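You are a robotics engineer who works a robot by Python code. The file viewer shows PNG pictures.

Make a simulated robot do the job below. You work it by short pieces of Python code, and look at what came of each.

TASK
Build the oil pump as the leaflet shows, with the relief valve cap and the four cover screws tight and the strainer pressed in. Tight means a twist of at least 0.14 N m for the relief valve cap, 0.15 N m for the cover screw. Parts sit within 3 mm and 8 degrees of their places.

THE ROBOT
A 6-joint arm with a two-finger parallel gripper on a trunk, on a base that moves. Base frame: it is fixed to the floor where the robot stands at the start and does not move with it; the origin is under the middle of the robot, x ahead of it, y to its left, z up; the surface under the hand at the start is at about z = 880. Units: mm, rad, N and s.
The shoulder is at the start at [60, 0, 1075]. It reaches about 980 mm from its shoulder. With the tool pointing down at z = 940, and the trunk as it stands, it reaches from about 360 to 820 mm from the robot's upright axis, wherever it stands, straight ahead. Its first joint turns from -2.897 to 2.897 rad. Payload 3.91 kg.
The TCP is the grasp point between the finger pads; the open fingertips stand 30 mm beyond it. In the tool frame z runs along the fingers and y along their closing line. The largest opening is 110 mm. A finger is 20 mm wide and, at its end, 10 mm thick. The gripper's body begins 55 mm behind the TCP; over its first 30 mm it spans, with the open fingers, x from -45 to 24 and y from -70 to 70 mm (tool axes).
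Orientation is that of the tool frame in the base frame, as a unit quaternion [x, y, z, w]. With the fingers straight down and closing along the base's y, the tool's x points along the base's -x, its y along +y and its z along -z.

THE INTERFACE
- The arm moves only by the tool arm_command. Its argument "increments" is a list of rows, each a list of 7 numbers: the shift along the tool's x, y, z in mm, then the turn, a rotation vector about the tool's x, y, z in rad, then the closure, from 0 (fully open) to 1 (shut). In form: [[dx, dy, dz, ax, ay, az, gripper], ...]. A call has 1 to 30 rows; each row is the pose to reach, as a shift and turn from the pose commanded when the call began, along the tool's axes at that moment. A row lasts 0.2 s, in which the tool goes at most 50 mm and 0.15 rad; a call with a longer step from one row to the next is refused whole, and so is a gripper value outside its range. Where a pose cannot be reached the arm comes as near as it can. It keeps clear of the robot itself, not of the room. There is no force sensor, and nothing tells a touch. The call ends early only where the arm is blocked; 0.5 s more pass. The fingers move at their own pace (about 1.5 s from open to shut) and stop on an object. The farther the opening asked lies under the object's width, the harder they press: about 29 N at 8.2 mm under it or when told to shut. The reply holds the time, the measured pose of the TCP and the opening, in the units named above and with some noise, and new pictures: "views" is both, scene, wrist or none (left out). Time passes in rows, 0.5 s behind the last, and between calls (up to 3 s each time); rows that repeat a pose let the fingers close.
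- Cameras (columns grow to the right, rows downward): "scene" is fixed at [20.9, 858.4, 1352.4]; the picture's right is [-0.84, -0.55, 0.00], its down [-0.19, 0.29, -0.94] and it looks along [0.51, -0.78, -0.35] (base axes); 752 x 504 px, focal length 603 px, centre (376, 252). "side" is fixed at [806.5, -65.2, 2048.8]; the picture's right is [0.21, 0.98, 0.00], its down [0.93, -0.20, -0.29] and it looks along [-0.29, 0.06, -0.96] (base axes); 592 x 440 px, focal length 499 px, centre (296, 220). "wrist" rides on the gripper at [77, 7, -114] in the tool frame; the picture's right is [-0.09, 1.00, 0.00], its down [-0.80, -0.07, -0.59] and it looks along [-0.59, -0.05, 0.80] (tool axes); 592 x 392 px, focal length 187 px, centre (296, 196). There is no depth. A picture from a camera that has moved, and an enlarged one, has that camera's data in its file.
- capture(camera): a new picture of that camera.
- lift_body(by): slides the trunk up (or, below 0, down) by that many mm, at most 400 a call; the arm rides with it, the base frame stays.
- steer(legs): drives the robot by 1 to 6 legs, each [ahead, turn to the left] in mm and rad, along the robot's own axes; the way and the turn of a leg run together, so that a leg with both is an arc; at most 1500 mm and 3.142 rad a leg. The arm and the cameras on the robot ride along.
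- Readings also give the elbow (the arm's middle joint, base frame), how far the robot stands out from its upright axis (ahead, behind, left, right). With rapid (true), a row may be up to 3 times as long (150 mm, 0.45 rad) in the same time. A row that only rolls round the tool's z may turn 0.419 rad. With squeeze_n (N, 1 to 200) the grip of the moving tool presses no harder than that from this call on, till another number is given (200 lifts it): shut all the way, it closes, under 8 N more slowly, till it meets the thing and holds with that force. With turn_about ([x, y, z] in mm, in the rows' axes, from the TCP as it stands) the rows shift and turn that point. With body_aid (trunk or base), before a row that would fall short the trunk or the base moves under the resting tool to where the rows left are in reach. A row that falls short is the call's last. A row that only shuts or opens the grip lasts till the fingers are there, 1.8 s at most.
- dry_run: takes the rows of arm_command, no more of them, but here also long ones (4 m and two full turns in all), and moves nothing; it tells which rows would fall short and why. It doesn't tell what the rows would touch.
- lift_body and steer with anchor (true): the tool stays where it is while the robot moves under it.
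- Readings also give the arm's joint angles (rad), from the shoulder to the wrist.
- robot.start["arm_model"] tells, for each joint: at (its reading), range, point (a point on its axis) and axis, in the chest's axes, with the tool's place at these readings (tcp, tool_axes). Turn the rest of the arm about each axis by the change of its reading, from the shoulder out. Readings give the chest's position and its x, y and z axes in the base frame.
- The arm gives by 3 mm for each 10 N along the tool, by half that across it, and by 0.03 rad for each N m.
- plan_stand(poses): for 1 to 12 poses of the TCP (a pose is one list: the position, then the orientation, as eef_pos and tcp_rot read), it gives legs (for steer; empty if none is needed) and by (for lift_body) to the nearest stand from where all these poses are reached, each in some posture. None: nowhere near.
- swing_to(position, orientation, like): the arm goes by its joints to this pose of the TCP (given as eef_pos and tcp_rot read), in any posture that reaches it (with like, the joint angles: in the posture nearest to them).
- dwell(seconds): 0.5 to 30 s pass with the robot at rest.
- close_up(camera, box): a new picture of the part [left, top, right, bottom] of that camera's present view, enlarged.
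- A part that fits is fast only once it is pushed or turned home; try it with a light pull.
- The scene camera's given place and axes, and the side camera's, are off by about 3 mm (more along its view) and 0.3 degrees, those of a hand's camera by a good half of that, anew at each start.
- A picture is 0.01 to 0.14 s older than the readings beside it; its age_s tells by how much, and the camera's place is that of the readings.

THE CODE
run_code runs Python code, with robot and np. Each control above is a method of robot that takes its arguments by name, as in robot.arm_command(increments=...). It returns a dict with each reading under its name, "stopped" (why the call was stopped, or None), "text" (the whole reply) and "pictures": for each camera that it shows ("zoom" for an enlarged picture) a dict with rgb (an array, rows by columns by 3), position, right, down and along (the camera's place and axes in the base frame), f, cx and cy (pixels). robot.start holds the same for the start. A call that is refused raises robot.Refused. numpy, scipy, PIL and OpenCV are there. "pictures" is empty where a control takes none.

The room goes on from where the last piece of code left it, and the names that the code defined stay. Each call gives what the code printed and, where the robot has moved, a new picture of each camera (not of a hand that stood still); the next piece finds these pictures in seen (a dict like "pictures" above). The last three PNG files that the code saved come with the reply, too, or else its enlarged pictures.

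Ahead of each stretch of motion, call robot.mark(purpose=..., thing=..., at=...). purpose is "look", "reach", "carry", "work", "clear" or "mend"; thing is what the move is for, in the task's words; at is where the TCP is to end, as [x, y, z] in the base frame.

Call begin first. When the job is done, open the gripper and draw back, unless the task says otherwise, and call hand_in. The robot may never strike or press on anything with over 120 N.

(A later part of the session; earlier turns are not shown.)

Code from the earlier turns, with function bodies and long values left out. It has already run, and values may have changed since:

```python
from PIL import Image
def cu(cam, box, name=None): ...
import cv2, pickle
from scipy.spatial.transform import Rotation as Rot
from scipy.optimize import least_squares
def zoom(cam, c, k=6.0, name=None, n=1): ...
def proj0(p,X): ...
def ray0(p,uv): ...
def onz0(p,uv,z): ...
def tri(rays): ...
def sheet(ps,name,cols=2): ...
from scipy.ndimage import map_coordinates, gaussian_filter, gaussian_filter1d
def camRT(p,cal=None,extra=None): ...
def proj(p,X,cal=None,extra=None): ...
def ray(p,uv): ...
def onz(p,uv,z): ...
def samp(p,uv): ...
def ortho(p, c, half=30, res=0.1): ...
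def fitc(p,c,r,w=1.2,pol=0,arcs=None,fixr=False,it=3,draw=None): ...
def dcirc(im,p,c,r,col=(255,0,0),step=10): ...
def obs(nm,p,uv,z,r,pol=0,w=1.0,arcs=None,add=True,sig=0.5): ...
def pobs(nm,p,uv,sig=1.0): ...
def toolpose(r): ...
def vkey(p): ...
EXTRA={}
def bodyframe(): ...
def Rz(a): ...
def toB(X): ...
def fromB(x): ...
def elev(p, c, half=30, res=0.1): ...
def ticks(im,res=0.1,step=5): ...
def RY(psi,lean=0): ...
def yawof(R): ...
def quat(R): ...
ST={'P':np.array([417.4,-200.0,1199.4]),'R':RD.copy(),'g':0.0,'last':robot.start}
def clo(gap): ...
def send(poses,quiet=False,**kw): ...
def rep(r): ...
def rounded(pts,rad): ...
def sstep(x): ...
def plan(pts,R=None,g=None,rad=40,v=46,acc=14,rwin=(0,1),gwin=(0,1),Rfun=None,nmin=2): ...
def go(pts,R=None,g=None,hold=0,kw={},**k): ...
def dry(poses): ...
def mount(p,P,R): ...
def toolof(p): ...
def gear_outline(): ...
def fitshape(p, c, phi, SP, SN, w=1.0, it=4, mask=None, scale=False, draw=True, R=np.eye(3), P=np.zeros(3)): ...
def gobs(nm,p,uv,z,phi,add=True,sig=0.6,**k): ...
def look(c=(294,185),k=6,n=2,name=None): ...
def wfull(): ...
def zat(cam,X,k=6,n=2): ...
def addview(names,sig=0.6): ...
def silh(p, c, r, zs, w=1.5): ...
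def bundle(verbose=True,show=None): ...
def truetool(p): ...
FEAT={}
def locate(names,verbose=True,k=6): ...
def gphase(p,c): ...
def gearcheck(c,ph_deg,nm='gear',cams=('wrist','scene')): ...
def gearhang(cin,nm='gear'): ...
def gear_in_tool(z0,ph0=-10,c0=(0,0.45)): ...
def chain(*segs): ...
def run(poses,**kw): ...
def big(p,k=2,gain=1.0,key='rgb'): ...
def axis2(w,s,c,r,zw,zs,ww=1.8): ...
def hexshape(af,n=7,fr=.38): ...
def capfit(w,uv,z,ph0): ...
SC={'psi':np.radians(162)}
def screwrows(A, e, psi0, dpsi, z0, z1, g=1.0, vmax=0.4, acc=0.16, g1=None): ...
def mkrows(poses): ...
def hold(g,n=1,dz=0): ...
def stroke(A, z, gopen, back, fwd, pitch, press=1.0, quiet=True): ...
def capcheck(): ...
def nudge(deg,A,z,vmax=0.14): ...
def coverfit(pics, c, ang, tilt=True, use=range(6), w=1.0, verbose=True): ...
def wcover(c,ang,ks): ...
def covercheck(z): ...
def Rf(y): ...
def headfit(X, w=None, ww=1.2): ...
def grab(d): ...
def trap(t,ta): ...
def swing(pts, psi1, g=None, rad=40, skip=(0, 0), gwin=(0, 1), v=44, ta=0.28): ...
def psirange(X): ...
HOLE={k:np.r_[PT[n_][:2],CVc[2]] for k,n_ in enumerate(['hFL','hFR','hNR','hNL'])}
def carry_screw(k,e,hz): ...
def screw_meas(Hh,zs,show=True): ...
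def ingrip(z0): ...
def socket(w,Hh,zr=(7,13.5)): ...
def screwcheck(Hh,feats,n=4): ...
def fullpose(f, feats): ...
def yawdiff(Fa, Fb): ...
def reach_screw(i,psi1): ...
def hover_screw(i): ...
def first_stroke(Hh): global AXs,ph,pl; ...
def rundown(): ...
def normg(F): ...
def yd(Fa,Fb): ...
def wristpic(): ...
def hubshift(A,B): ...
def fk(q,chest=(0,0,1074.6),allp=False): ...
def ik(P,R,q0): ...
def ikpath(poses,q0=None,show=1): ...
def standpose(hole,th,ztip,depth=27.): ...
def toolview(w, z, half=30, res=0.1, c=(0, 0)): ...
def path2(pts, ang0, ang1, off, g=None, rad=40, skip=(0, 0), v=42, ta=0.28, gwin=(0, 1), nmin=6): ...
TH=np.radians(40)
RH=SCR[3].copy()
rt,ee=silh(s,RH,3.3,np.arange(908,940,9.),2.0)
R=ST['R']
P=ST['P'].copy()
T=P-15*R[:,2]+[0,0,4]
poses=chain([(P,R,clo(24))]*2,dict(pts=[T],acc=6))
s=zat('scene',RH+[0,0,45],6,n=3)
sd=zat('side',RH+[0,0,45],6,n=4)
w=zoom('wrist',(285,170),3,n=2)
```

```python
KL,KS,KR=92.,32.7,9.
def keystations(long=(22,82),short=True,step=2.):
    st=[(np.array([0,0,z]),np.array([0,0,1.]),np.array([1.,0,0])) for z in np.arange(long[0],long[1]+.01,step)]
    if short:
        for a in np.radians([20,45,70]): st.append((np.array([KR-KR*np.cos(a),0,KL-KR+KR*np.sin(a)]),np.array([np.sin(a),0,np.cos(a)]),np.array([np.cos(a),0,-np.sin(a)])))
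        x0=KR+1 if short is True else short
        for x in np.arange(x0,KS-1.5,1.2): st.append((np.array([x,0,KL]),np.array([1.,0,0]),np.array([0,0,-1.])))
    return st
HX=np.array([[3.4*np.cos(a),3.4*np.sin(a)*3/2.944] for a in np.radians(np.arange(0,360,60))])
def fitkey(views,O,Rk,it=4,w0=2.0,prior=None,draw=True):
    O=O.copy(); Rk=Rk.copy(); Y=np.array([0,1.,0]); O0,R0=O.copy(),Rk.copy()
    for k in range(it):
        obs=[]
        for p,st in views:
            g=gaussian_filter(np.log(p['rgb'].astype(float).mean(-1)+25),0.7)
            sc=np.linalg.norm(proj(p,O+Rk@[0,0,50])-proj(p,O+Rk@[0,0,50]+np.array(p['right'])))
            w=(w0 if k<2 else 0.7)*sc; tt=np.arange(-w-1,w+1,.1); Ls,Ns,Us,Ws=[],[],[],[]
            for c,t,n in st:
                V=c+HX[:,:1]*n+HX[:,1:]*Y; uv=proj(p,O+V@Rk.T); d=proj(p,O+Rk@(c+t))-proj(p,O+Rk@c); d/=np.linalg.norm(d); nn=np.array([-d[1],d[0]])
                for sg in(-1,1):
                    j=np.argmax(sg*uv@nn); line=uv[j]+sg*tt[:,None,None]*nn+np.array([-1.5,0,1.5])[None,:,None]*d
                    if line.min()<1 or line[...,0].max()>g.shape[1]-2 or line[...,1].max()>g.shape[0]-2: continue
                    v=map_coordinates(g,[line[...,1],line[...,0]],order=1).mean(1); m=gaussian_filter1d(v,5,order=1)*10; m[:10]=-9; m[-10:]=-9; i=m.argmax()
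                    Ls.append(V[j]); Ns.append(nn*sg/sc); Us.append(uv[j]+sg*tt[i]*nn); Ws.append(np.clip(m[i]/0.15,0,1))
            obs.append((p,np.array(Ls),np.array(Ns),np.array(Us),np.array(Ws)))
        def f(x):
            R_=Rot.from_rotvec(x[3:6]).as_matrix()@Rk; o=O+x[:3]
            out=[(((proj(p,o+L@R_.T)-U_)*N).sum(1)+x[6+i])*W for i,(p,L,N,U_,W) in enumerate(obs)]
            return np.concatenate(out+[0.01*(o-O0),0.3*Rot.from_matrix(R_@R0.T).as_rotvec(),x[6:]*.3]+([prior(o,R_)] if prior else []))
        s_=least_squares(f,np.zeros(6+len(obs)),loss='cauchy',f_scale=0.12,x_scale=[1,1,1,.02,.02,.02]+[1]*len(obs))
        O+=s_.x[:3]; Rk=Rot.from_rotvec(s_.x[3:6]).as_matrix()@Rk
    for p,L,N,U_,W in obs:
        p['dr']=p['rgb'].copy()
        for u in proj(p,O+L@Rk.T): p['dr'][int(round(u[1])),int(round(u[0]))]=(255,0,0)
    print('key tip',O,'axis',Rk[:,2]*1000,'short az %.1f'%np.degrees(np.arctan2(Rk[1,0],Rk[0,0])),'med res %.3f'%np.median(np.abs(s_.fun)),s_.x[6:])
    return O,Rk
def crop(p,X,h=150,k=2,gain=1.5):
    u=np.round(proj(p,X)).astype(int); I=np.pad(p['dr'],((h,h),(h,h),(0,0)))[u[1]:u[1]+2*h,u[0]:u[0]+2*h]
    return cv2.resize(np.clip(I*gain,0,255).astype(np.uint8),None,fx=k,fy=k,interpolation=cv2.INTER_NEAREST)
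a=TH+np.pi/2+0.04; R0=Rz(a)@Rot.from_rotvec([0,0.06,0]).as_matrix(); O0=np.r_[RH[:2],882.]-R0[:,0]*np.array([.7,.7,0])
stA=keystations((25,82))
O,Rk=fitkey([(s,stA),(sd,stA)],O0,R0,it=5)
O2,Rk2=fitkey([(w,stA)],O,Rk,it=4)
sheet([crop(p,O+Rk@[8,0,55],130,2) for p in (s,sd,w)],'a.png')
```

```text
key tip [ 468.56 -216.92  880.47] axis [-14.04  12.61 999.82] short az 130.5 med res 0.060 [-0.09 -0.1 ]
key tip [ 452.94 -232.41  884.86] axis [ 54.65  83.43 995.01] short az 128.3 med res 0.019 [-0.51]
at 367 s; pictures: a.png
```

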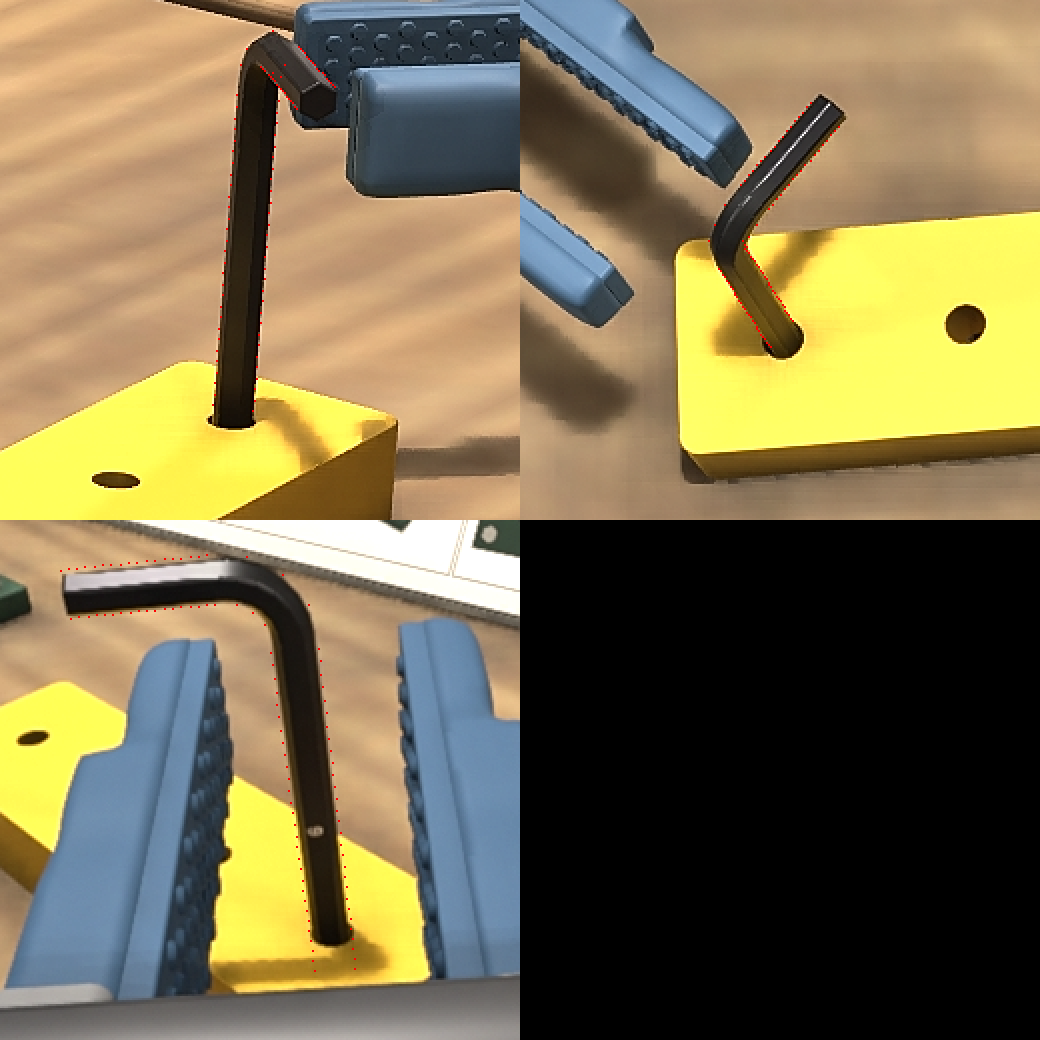

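```python
def path3(pts,R1,off,g=None,rad=40,skip=(0,0),v=42,ta=0.28,gwin=(0,1),nmin=4,ufun=None):
    # the point 'off' of the tool follows pts while the tool turns evenly, the shortest way, to R1
    off=np.array(off,float); C=rounded([ST['P']+ST['R']@off]+list(pts),rad); s=np.r_[0,np.cumsum(np.linalg.norm(np.diff(C,axis=0),axis=1))]; L=s[-1]
    rv=Rot.from_matrix(R1@ST['R'].T).as_rotvec(); g1=ST['g'] if g is None else g
    n=max(int(np.ceil(np.linalg.norm(rv)/0.146+1.5))+sum(skip),int(np.ceil(L/v/(1-ta))),nmin); m=n-sum(skip); out=[]
    for i in range(1,n+1):
        x=float(trap(i/n,ta)) if ufun is None else ufun(i/n); y=float(trap((i-skip[0])/m,min(1.5/m,.5))); R=Rot.from_rotvec(rv*y).as_matrix()@ST['R']
        out.append((np.array([np.interp(x*L,s,C[:,k]) for k in range(3)])-R@off,R,float(ST['g']+(g1-ST['g'])*np.clip((x-gwin[0])/(gwin[1]-gwin[0]),0,1))))
    return out
def keyclear(poses,O,Rk):
    K=np.array([O+Rk@c for c,_,_ in keystations((20,83))]+[O+Rk@[KS,0,KL]]); out=[]; prev=(ST['P'],ST['R'],ST['g'])
    for cur in poses:
        dm=1e9
        for f in np.linspace(0,1,5):
            P=prev[0]+(cur[0]-prev[0])*f; R=Rot.from_rotvec(f*Rot.from_matrix(cur[1]@prev[1].T).as_rotvec()).as_matrix()@prev[1]; h=55*(1-(prev[2]+(cur[2]-prev[2])*f))
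            q=(K-P)@R; q[:,1]=abs(q[:,1])
            for lo,hi in (([-10,h,3],[10,h+10,30]),([-10,h,-55],[10,h+16,3]),([-45,-70,-120],[24,70,-55])):
                dm=min(dm,np.linalg.norm(np.maximum(np.maximum(lo-q,q-hi),0),axis=1).min()-3.5)
        out.append(dm); prev=cur
    return np.round(out,1)
KO,KRk=O.copy(),Rk.copy()
RT=np.c_[Rk[:,0],-Rk[:,1],-Rk[:,2]]; PT_=O+Rk@np.array([6.5,0,KL-5]); FO=np.array([0,0,30.])
F0=ST['P']+ST['R']@FO; F1=PT_+RT@FO; top=F1+Rk[:,2]*62
poses=path3([F0+[-3,-3,44],top,F1],RT,FO,g=clo(22),rad=[14,10],skip=(0,3),ufun=lambda t:np.interp(t,[0,.06,.3,.72,.8,.9,.96,1],[0,.02,.27,.52,.63,.88,.98,1]))
print(len(poses),dry(poses)); Q=ikpath(poses,show=2); print(keyclear(poses,O,Rk))
```

```text
19 every row is in reach
0 [ 436. -246.  962.] [1.04 0.82 2.08 1.37 1.59 0.2 ] margin 0.42 err 0.0 wrist [ 283. -381.  968.]
2 [ 439. -249.  980.] [1.02 0.73 2.01 1.21 1.5  0.2 ] margin 0.51 err 0.0 wrist [ 309. -402. 1021.]
4 [ 442. -250.  998.] [0.97 0.64 1.95 1.03 1.42 0.21] margin 0.59 err 0.0 wrist [ 340. -408. 1080.]
6 [ 446. -249. 1013.] [0.91 0.55 1.91 0.86 1.34 0.21] margin 0.66 err 0.0 wrist [ 371. -398. 1133.]
8 [ 451. -242. 1024.] [0.82 0.47 1.89 0.68 1.23 0.21] margin 0.68 err 0.0 wrist [ 402. -368. 1178.]
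10 [ 456. -230. 1027.] [0.72 0.4  1.91 0.5  1.11 0.22] margin 0.66 err 0.0 wrist [ 429. -323. 1208.]
12 [ 461. -219. 1025.] [0.61 0.34 1.95 0.29 0.97 0.27] margin 0.62 err 0.0 wrist [ 449. -270. 1223.]
14 [ 462. -211. 1012.] [0.5  0.31 2.01 0.04 0.81 0.36] margin 0.55 err 0.0 wrist [ 459. -217. 1217.]
16 [ 463. -211.  983.] [ 0.48  0.36  2.05 -0.01  0.72  0.39] margin 0.52 err 0.0 wrist [ 460. -208. 1188.]
18 [ 463. -211.  967.] [ 0.48  0.38  2.06 -0.01  0.68  0.39] margin 0.50 err 0.0 wrist [ 460. -208. 1172.]
[ 9.2  9.3 10.4 12.4 15.2 18.8 22.4 25.3 27.7 27.5 25.9 23.9 21.4 17.3 11.4  7.7  7.6  7.5  7.5]
at 367 s; pictures: scene, wrist, side
```

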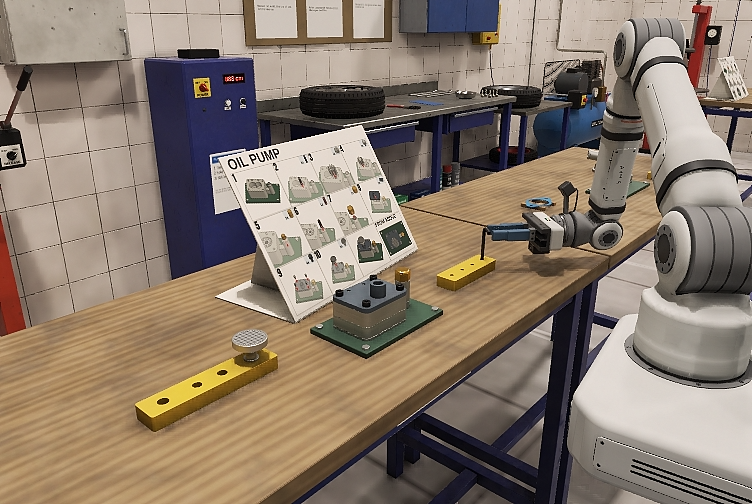

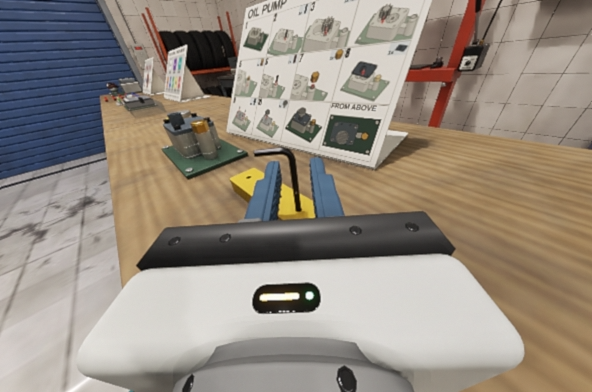

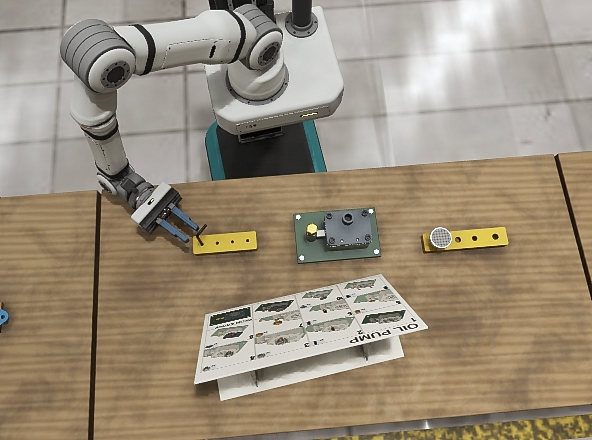

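```python
poses=path3([F0+[-3,-3,44],top,F1],RT,FO,g=clo(22),rad=[14,10],skip=(0,4),ufun=lambda t:np.interp(t,[0,.06,.3,.72,.8,.9,.96,1],[0,.02,.27,.53,.62,.87,.98,1]))
print(keyclear(poses,O,Rk))
robot.mark(purpose='reach',thing='hex key',at=[float(x) for x in PT_])
r=run(poses); SC['psi']=yawof(RT); SC['lean']=0; print(np.degrees(SC['psi']))
s=zat('scene',RH+[0,0,45],6,n=3); w=zoom('wrist',(295,160),3,n=3); w['extra']=np.zeros(6)
tv=toolview(w,-5,35,0.1)
sheet([s['rgb'],w['rgb'],ticks(np.clip(tv*1.8,0,255).astype(np.uint8),0.1)],'a.png')
```

```text
[ 9.2  9.3 10.2 12.2 14.8 18.1 22.  24.9 27.5 28.4 27.  25.1 22.8 20.1 16.  11.3  7.8  7.6  7.5  7.5]
t 371.4 P [ 464.4 -210.5  966.1] err [ 1.28  0.38 -1.23] rot err mrad [-0.35  0.2  -2.61] gap 23.2 J7 0.393 chest z 1074.5
-49.49563257290033
at 371 s; pictures: scene, wrist, side, a.png
```

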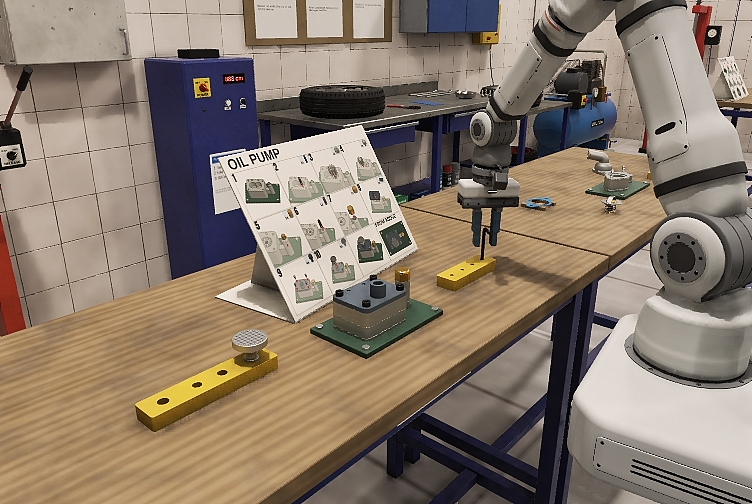

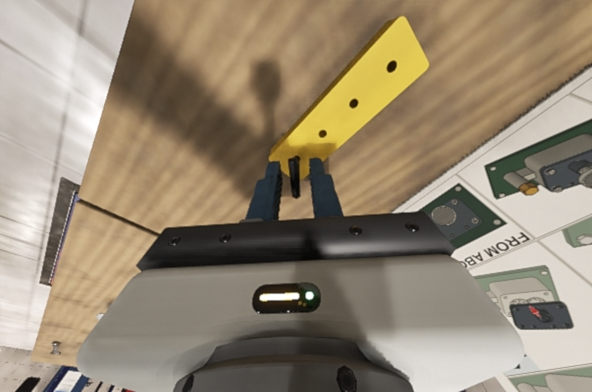

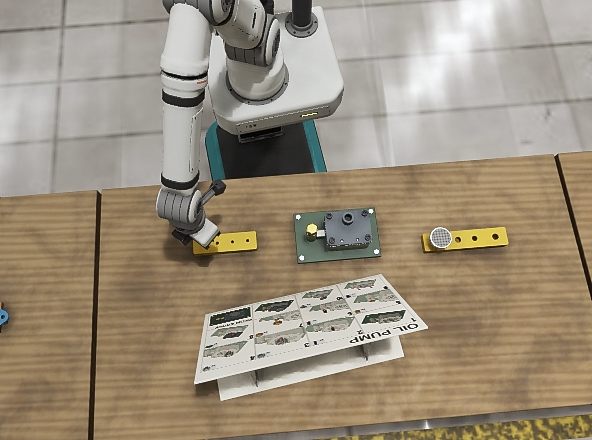

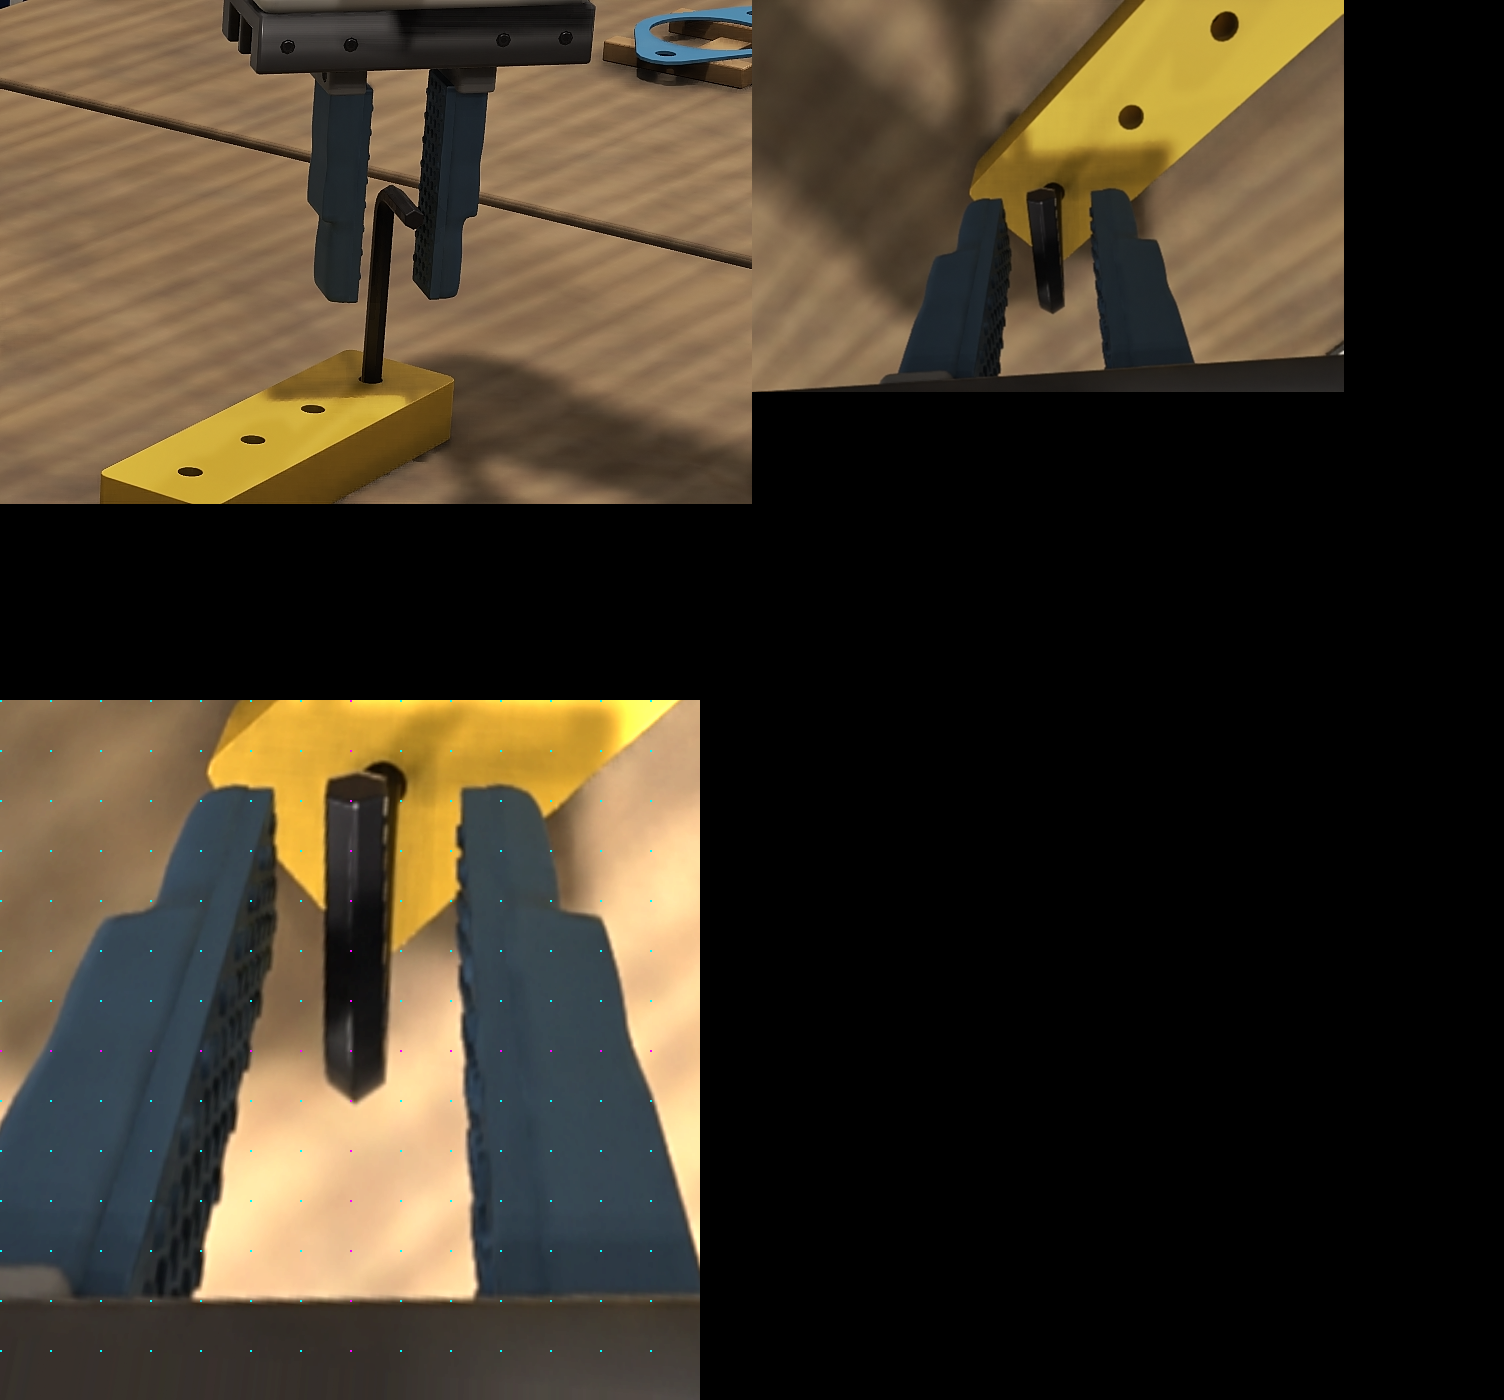

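```python
T=ST['P']+ST['R']@np.array([0,0.4,0])
r=send([(T,ST['R'],ST['g']),(T,ST['R'],1.0),(T,ST['R'],1.0)])
KTOP=(ST['P'].copy(),ST['R'].copy())
s=zat('scene',RH+[0,0,45],6,n=3); w=zoom('wrist',(295,160),4,n=3); w['extra']=np.zeros(6)
sheet([s['rgb'],w['rgb']],'a.png')
```

```text
t 372.5 P [ 464.5 -211.2  965.2] err [ 1.07 -0.58 -2.14] rot err mrad [-0.35  0.2  -2.61] gap 5.4 J7 0.394 chest z 1074.5
at 373 s; pictures: scene, wrist, side, a.png
```

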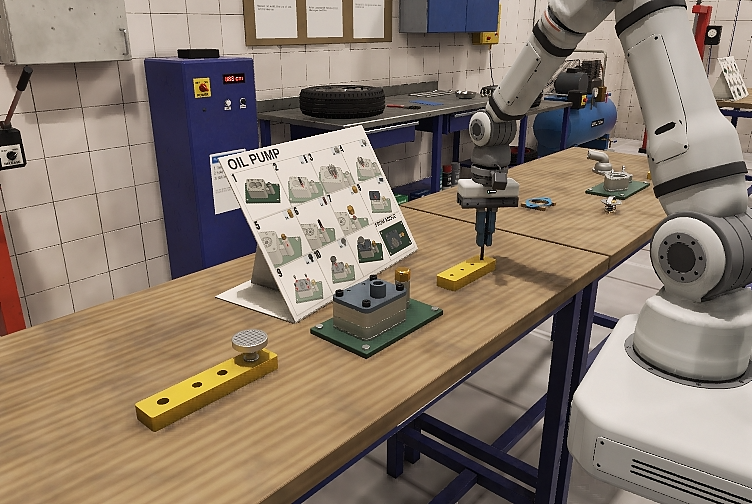

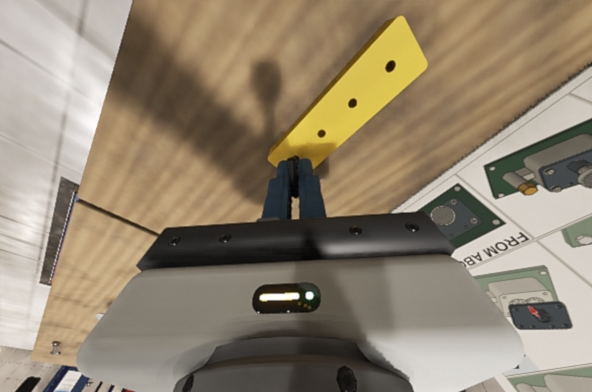

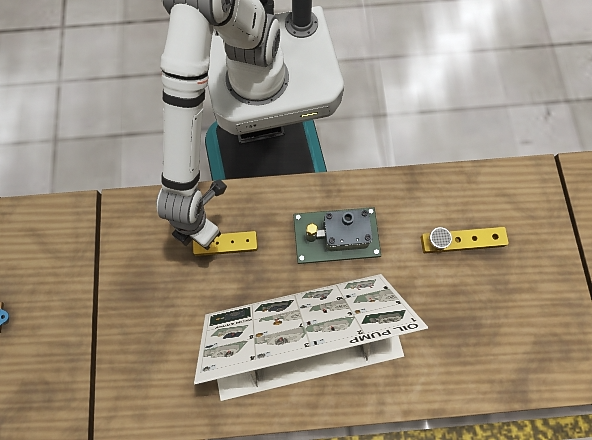

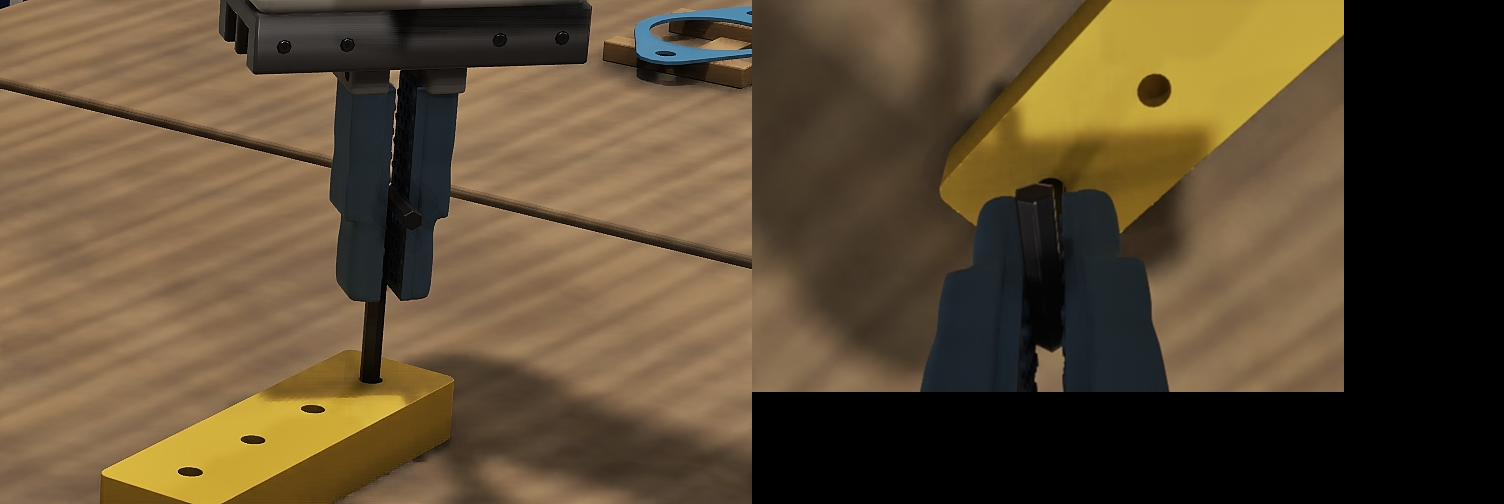

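```python
TIP=np.array([-6.5,0,86.0])
t0=ST['P']+ST['R']@TIP; Hh=HOLE[1]; psi1=np.radians(46.3)
end=Hh+[0.5,0,8+4.0]
poses=path3([t0-ST['R'][:,2]*115,np.r_[end[:2],998],end],RY(psi1),TIP,rad=[65,24],skip=(3,1))
print(len(poses),np.round([P+R@TIP for P,R,g in poses]))
robot.mark(purpose='carry',thing='hex key',at=[float(x) for x in poses[-1][0]-[0,0,8]])
r=run(poses); SC['psi']=psi1
s=zat('scene',Hh+[0,0,40],6,n=4); sd=zat('side',Hh+[0,0,20],6,n=4); w=zoom('wrist',(295,150),5,n=3); w['extra']=np.zeros(6)
sheet([s['rgb'],sd['rgb'],np.clip(w['rgb']*1.8,0,255).astype(np.uint8)],'a.png')
```

```text
17 [[ 469. -217.  885.]
 [ 469. -216.  896.]
 [ 468. -216.  914.]
 [ 468. -216.  940.]
 [ 470. -207.  971.]
 [ 476. -181.  992.]
 [ 484. -148.  997.]
 [ 492. -114.  997.]
 [ 500.  -80.  997.]
 [ 508.  -47.  997.]
 [ 516.  -13.  998.]
 [ 524.   21.  998.]
 [ 532.   52.  998.]
 [ 538.   75.  990.]
 [ 539.   79.  973.]
 [ 539.   79.  962.]
 [ 539.   79.  959.]]
t 376.3 P [ 535.4   77.4 1043.4] err [ 1.18  2.65 -1.26] rot err mrad [-0.79  1.84 -4.35] gap 5.4 J7 -0.646 chest z 1074.6
at 376 s; pictures: scene, wrist, side, a.png
```

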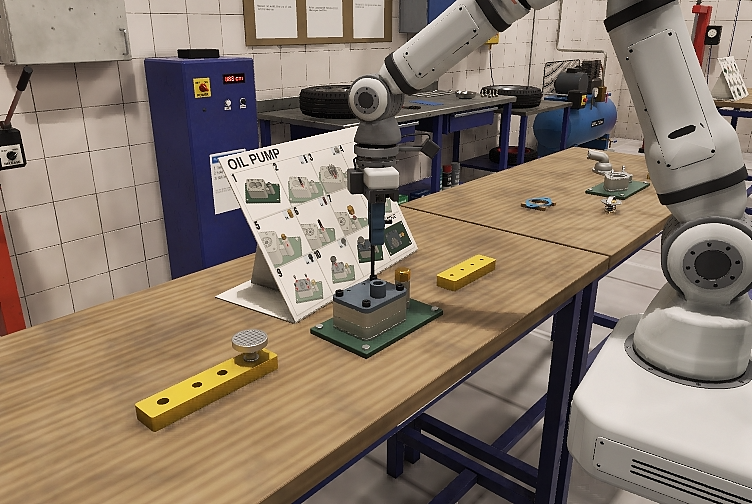

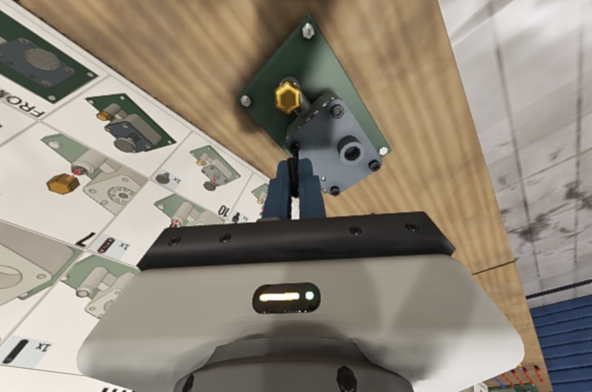

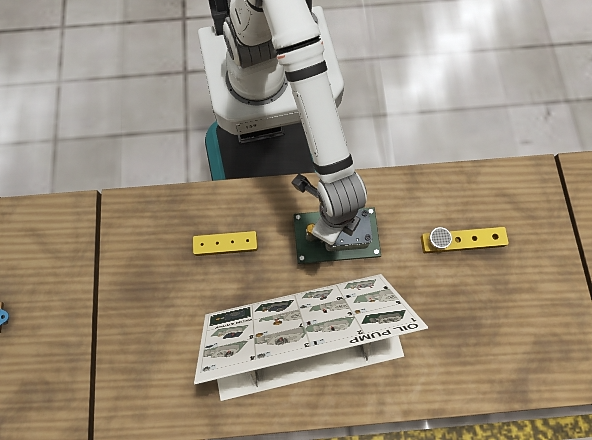

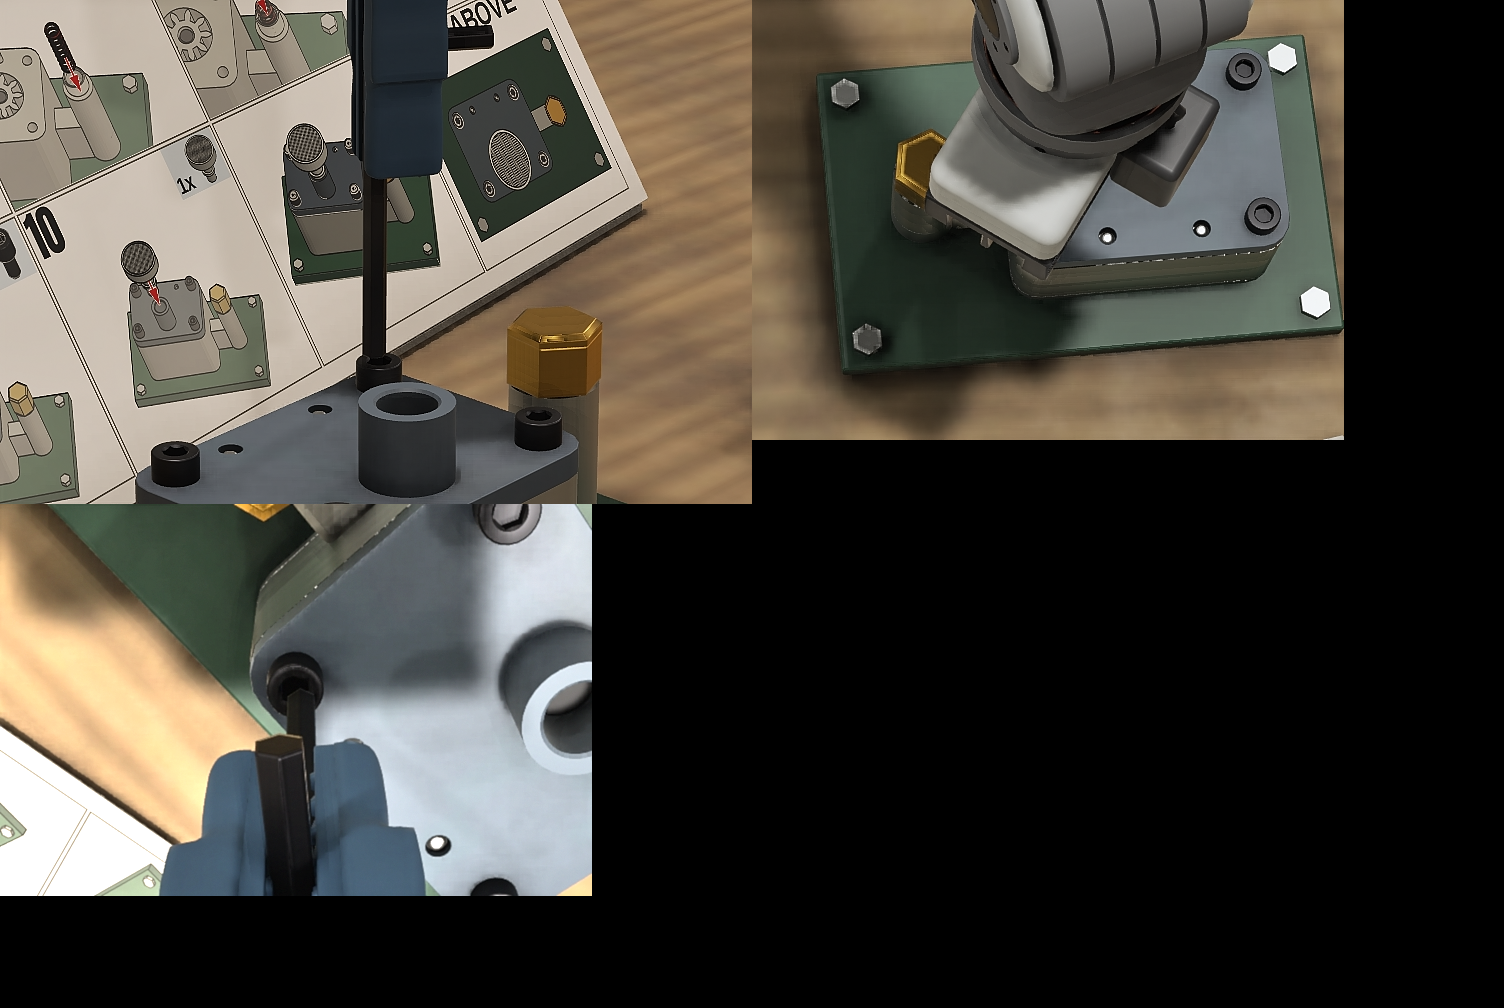

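```python
FEAT['h2']=(HOLE[2]+[0,0,7.6],6.25,0,None)
def keymeas(k,feats,show=True):
    Hh=HOLE[k]; P,R=locate(feats)
    w=zat('wrist',Hh+[0,0,12],6,n=4); w['extra']=EXTRA[vkey(w)]; s=zat('scene',Hh+[0,0,50],6,n=4); d=np.degrees(yawof(R))+180
    cc,rr,res=fitc(w,Hh+[0,0,7.6],6.25,0.8,0,[(d-110,d+110)],it=3); 
    tip=P+R@TIP
    rs,es=silh(s,Hh,3.3,tip[2]+np.arange(6,50,6.),2.6); rh,eh=silh(s,Hh,6.5,Hh[2]+np.array([4.5,5.5]),1.0)
    ws=dict(w); ws['rgb']=np.clip(np.log(w['rgb'].astype(float)+4)*70-90,0,255)
    rw,ew=silh(ws,np.r_[tip[:2],0],3.0,tip[2]+np.arange(6,34,4.),1.6)
    print('head (wrist)',cc-Hh,rr,res,'head (scene)',eh[:,1],eh[:,2]); print('scene',rs,es[:,1],es[:,2]); print('wrist',rw,ew[:,1]+(tip-Hh)@rw,ew[:,2]); print('tip by tool',tip-Hh)
    if show: sheet([np.clip(elev(s,Hh+[0,0,12],15,.05)*2.5,0,255).astype(np.uint8),ticks(np.clip(ortho(w,Hh+[0,0,8],15,.05)*4.0,0,255).astype(np.uint8),.05)],'a.png')
    return s,w
s,w=keymeas(1,['h2','h3','c4','h0'])
```

```text
tool [ 534.02   76.84 1044.09] body [ 25.1  -44.   105.22] err [-0.19  2.08 -0.57] rot [-0.23  0.85 -1.44] px res 1.0392544091259595 extra [-0.97 -0.42  1.05]
head (wrist) [0.31 0.03 7.6 ] 6.408858101897913 0.09225864841492326 head (scene) [0.05 0.06] [6.49 6.48]
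scene [-0.83 -0.55  0.  ] [-1.35 -1.33 -1.32 -1.21 -1.23 -1.24 -1.16 -1.12] [3.37 3.35 3.32 3.21 3.21 3.22 3.26 3.32]
wrist [ 0.66 -0.75  0.  ] [-1.08 -1.22 -1.23 -1.75 -1.23 -0.71 -0.62] [3.11 2.99 3.   2.44 2.64 3.06 3.15]
tip by tool [ 0.24  2.06 11.42]
at 376 s; pictures: a.png
```

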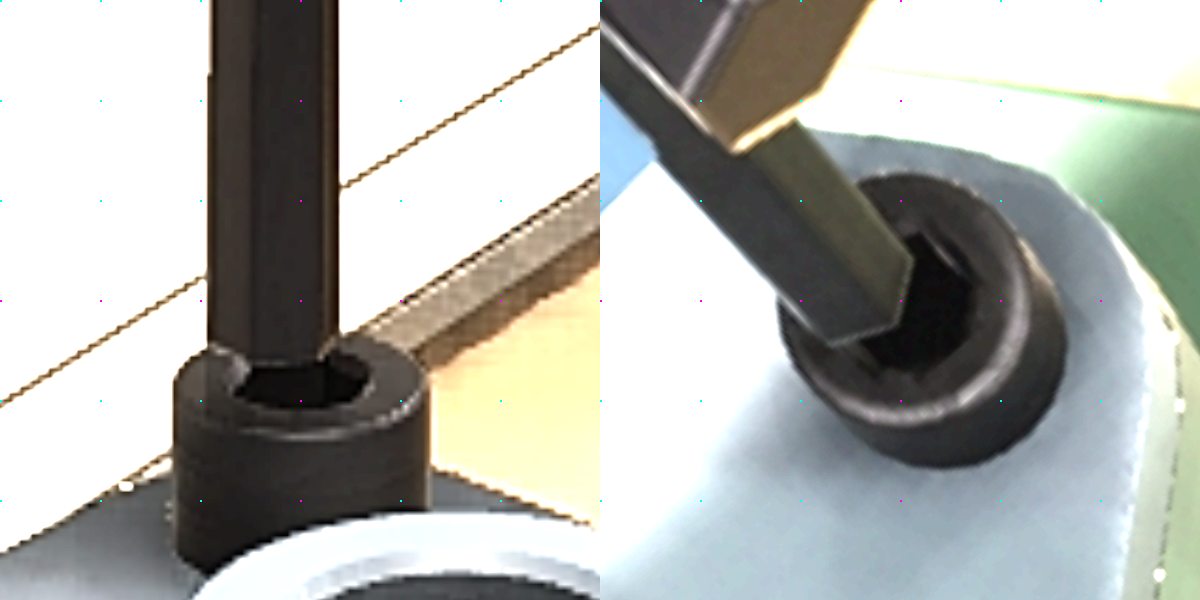

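```python
TIP=np.array([-6.6,0,87.0])
T=ST['P']+[-0.3,-1.7,-1.2]
r=go([T],acc=1.0)
s,w=keymeas(1,['h2','h3','c4','h0'])
```

```text
t 377.3 P [ 533.6   73.9 1041.4] err [-0.32  0.85 -2.06] rot err mrad [ 0.   -0.   -4.35] gap 5.4 J7 -0.651 chest z 1074.5
tool [ 533.57   73.32 1043.25] body [ 25.12 -47.55 104.38] err [-0.35  0.27 -0.22] rot [-0.49  0.81 -3.41] px res 1.198211740821563 extra [-0.53 -1.5   0.82]
head (wrist) [0.22 0.01 7.6 ] 6.371234890926149 0.09370609703947697 head (scene) [0.05 0.06] [6.49 6.48]
scene [-0.83 -0.55  0.  ] [1.02 1.03 1.06 1.13 1.07 1.08 1.13 1.13] [3.26 3.25 3.26 3.33 3.19 3.26 3.31 3.33]
wrist [ 0.66 -0.75  0.  ] [1.11 1.6  1.16 1.74 1.05 1.44 1.83] [3.23 3.32 3.   3.58 2.87 2.82 3.19]
tip by tool [-0.14 -1.42  9.58]
at 377 s; pictures: scene, wrist, side, a.png
```

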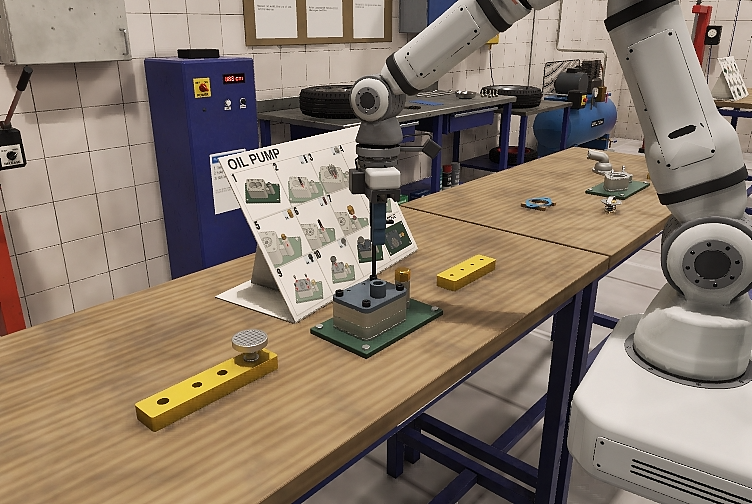

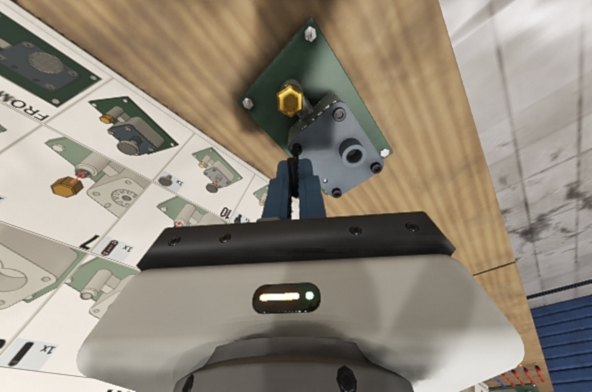

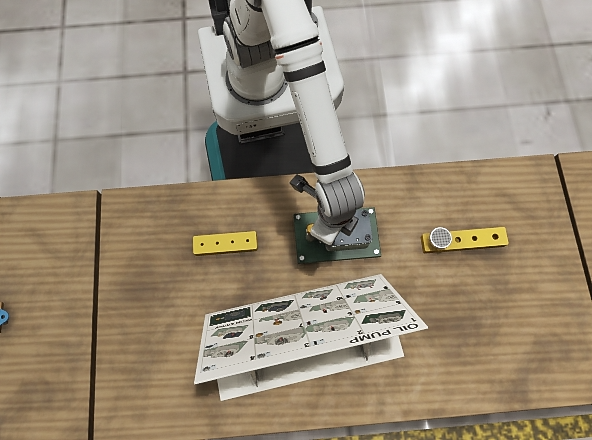

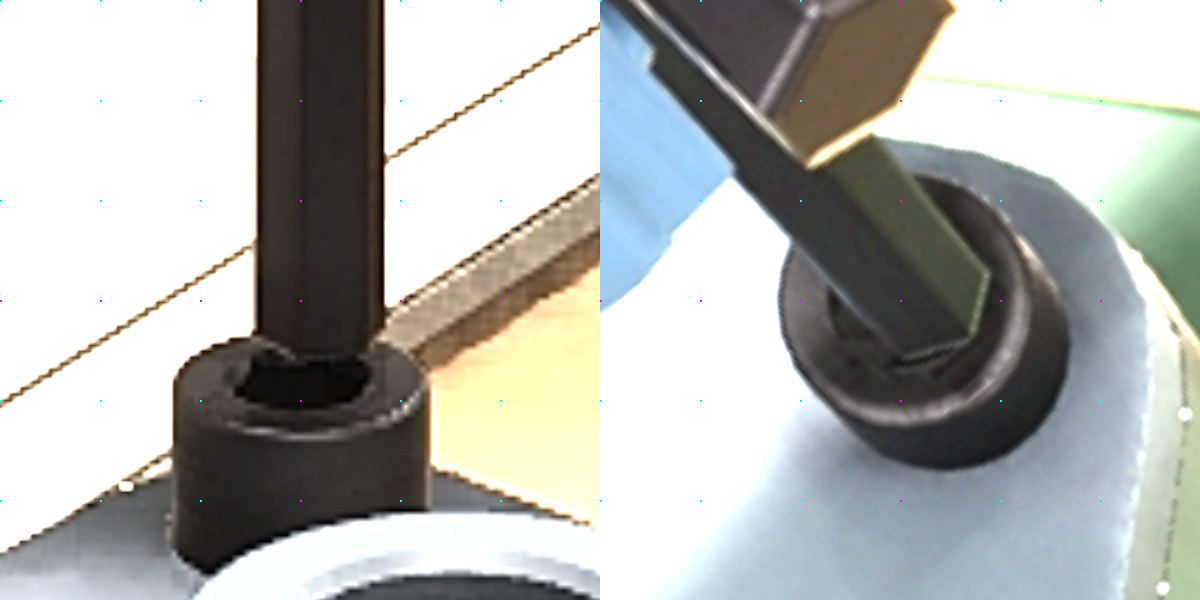

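```python
P=ST['P'].copy(); T=P+[0.15,1.45,0]
r=send([(T+[0,0,-0.5],ST['R'],1.),(T+[0,0,-1.5],ST['R'],1.),(T+[0,0,-3.0],ST['R'],1.),(T+[0,0,-4.0],ST['R'],1.)])
s,w=keymeas(1,['h2','h3','c4','h0'])
```

```text
t 378.5 P [ 534.1   73.5 1039. ] err [ 0.03 -1.   -0.46] rot err mrad [ 2.63 -1.05 -2.51] gap 5.4 J7 -0.651 chest z 1074.5
tool [ 533.33   74.45 1039.14] body [ 24.73 -46.47 100.27] err [-0.74 -0.06 -0.33] rot [ 2.24 -3.32 -3.44] px res 1.080993598948794 extra [0.16 0.22 1.43]
head (wrist) [0.25 0.05 7.6 ] 6.366252708123191 0.09004205903200413 head (scene) [0.05 0.06] [6.49 6.48]
scene [-0.83 -0.55  0.  ] [0.18 0.23 0.3  0.33 0.45 0.45 0.44 0.55] [3.26 3.27 3.34 3.35 3.21 3.21 3.22 3.33]
wrist [ 0.66 -0.75  0.  ] [0.14 0.16 0.17 0.52 0.82 0.65 0.84] [3.23 3.23 2.92 3.31 3.53 3.   3.19]
tip by tool [-0.01 -0.06  5.5 ]
at 379 s; pictures: scene, wrist, side, a.png
```

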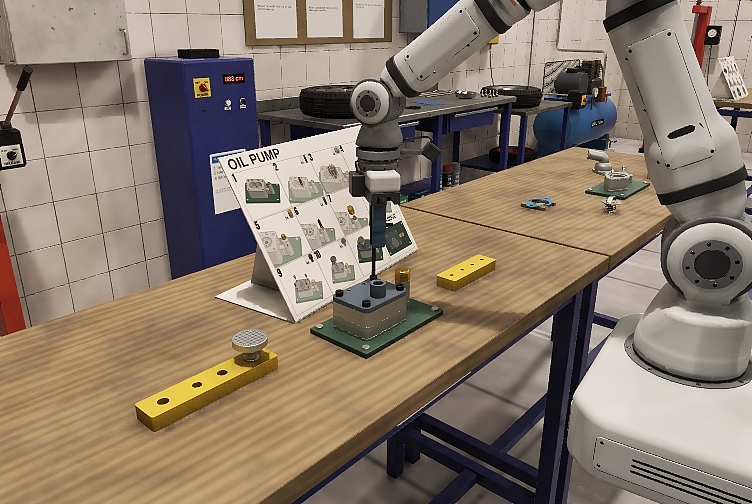

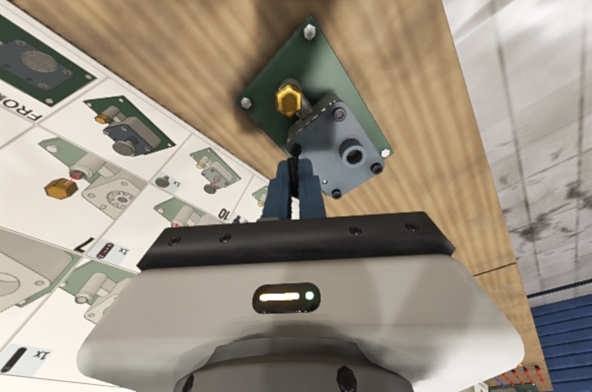

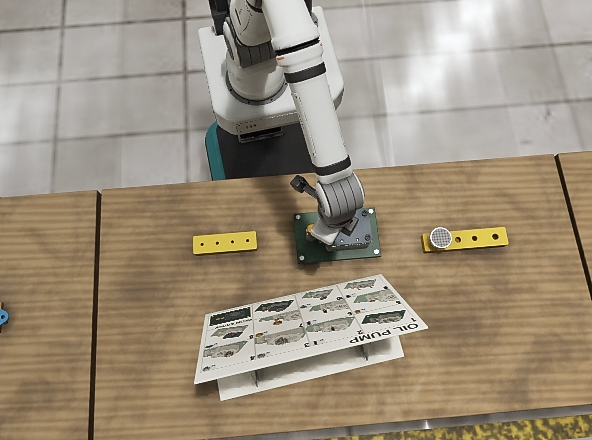

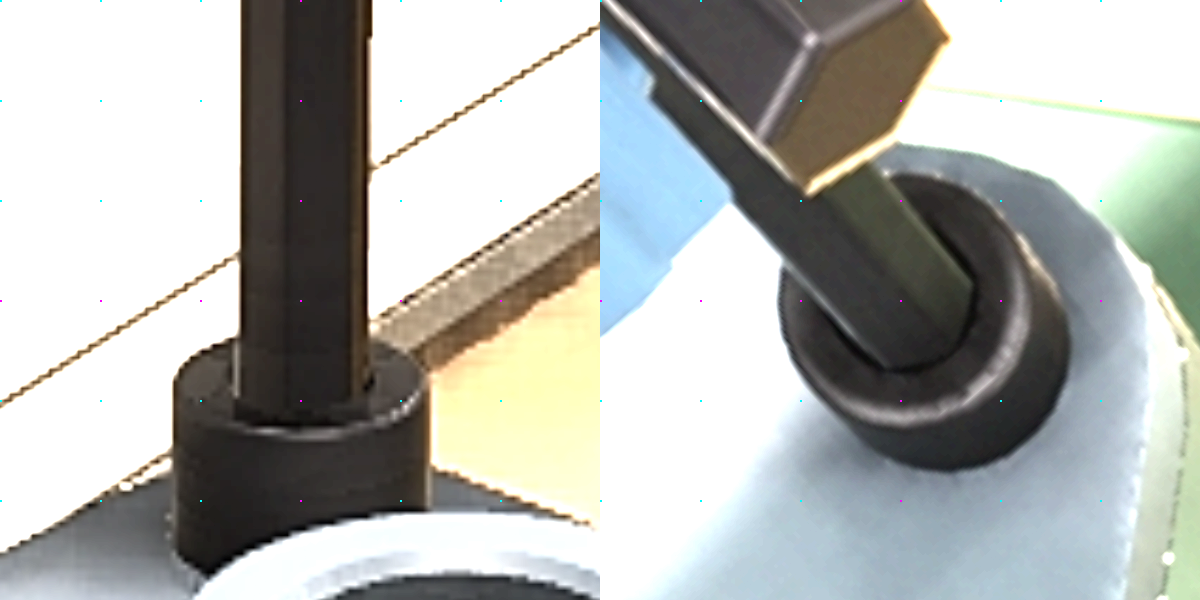

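```python
def keyangle():
    # sideways place of the short arm's end in the tool frame
    w=zoom('wrist',(294,166),6,n=3); w['extra']=np.zeros(6); tv=toolview(w,-4.5,8,0.04,(22,0)).astype(float)
    return np.clip(tv*3,0,255).astype(np.uint8)
def keyturn(degs,dz=0,pre=()):
    A=ST['P']+ST['R']@TIP; z=ST['P'][2]+dz; rows=[(np.r_[ST['P'][:2],ST['P'][2]+dz*f],ST['R'],1.) for f in pre]
    for d in degs:
        R=RY(SC['psi']-np.radians(d)); rows.append((np.r_[A[:2],z]-R@np.r_[TIP[:2],0],R,1.))
    r=send(rows); SC['psi']-=np.radians(degs[-1]); return r
K0=keyangle()
robot.mark(purpose='work',thing='cover screw',at=[float(x) for x in ST['P']-[0,0,2]])
r=keyturn([2,5,8,10,11],-2.6,pre=(0.5,1))
s,w=keymeas(1,['h2','h3','c4','h0'],show=False); K1=keyangle()
sheet([ticks(K0,.04,2),ticks(K1,.04,2),np.clip(elev(s,Hh+[0,0,12],15,.075)*2.5,0,255).astype(np.uint8),ticks(np.clip(ortho(w,Hh+[0,0,8],15,.075)*4.0,0,255).astype(np.uint8),.075)],'a.png')
```

```text
t 380.3 P [ 535.3   75.7 1036.4] err [ 2.06  0.24 -0.46] rot err mrad [2.6  5.03 3.99] gap 5.4 J7 -0.466 chest z 1074.6
tool [ 533.27   75.51 1036.99] body [ 24.53 -45.43  98.12] err [0.03 0.04 0.12] rot [2.58 3.16 6.97] px res 1.1166425964402151 extra [ 0.13 -0.2   1.3 ]
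head (wrist) [ 0.22 -0.08  7.6 ] 6.386463601314707 0.09061950729295365 head (scene) [0.04 0.05] [6.46 6.47]
scene [-0.83 -0.55  0.  ] [-0.07  0.04  0.05  0.04  0.05  0.13  0.05  0.03] [3.23 3.38 3.37 3.36 3.35 3.21 3.31 3.33]
wrist [ 0.52 -0.86  0.  ] [ 0.2   0.19  0.02 -0.65 -0.6   0.98  1.  ] [3.23 3.26 3.07 2.02 1.97 3.29 3.29]
tip by tool [0.15 0.13 3.32]
at 380 s; pictures: scene, wrist, side, a.png
```

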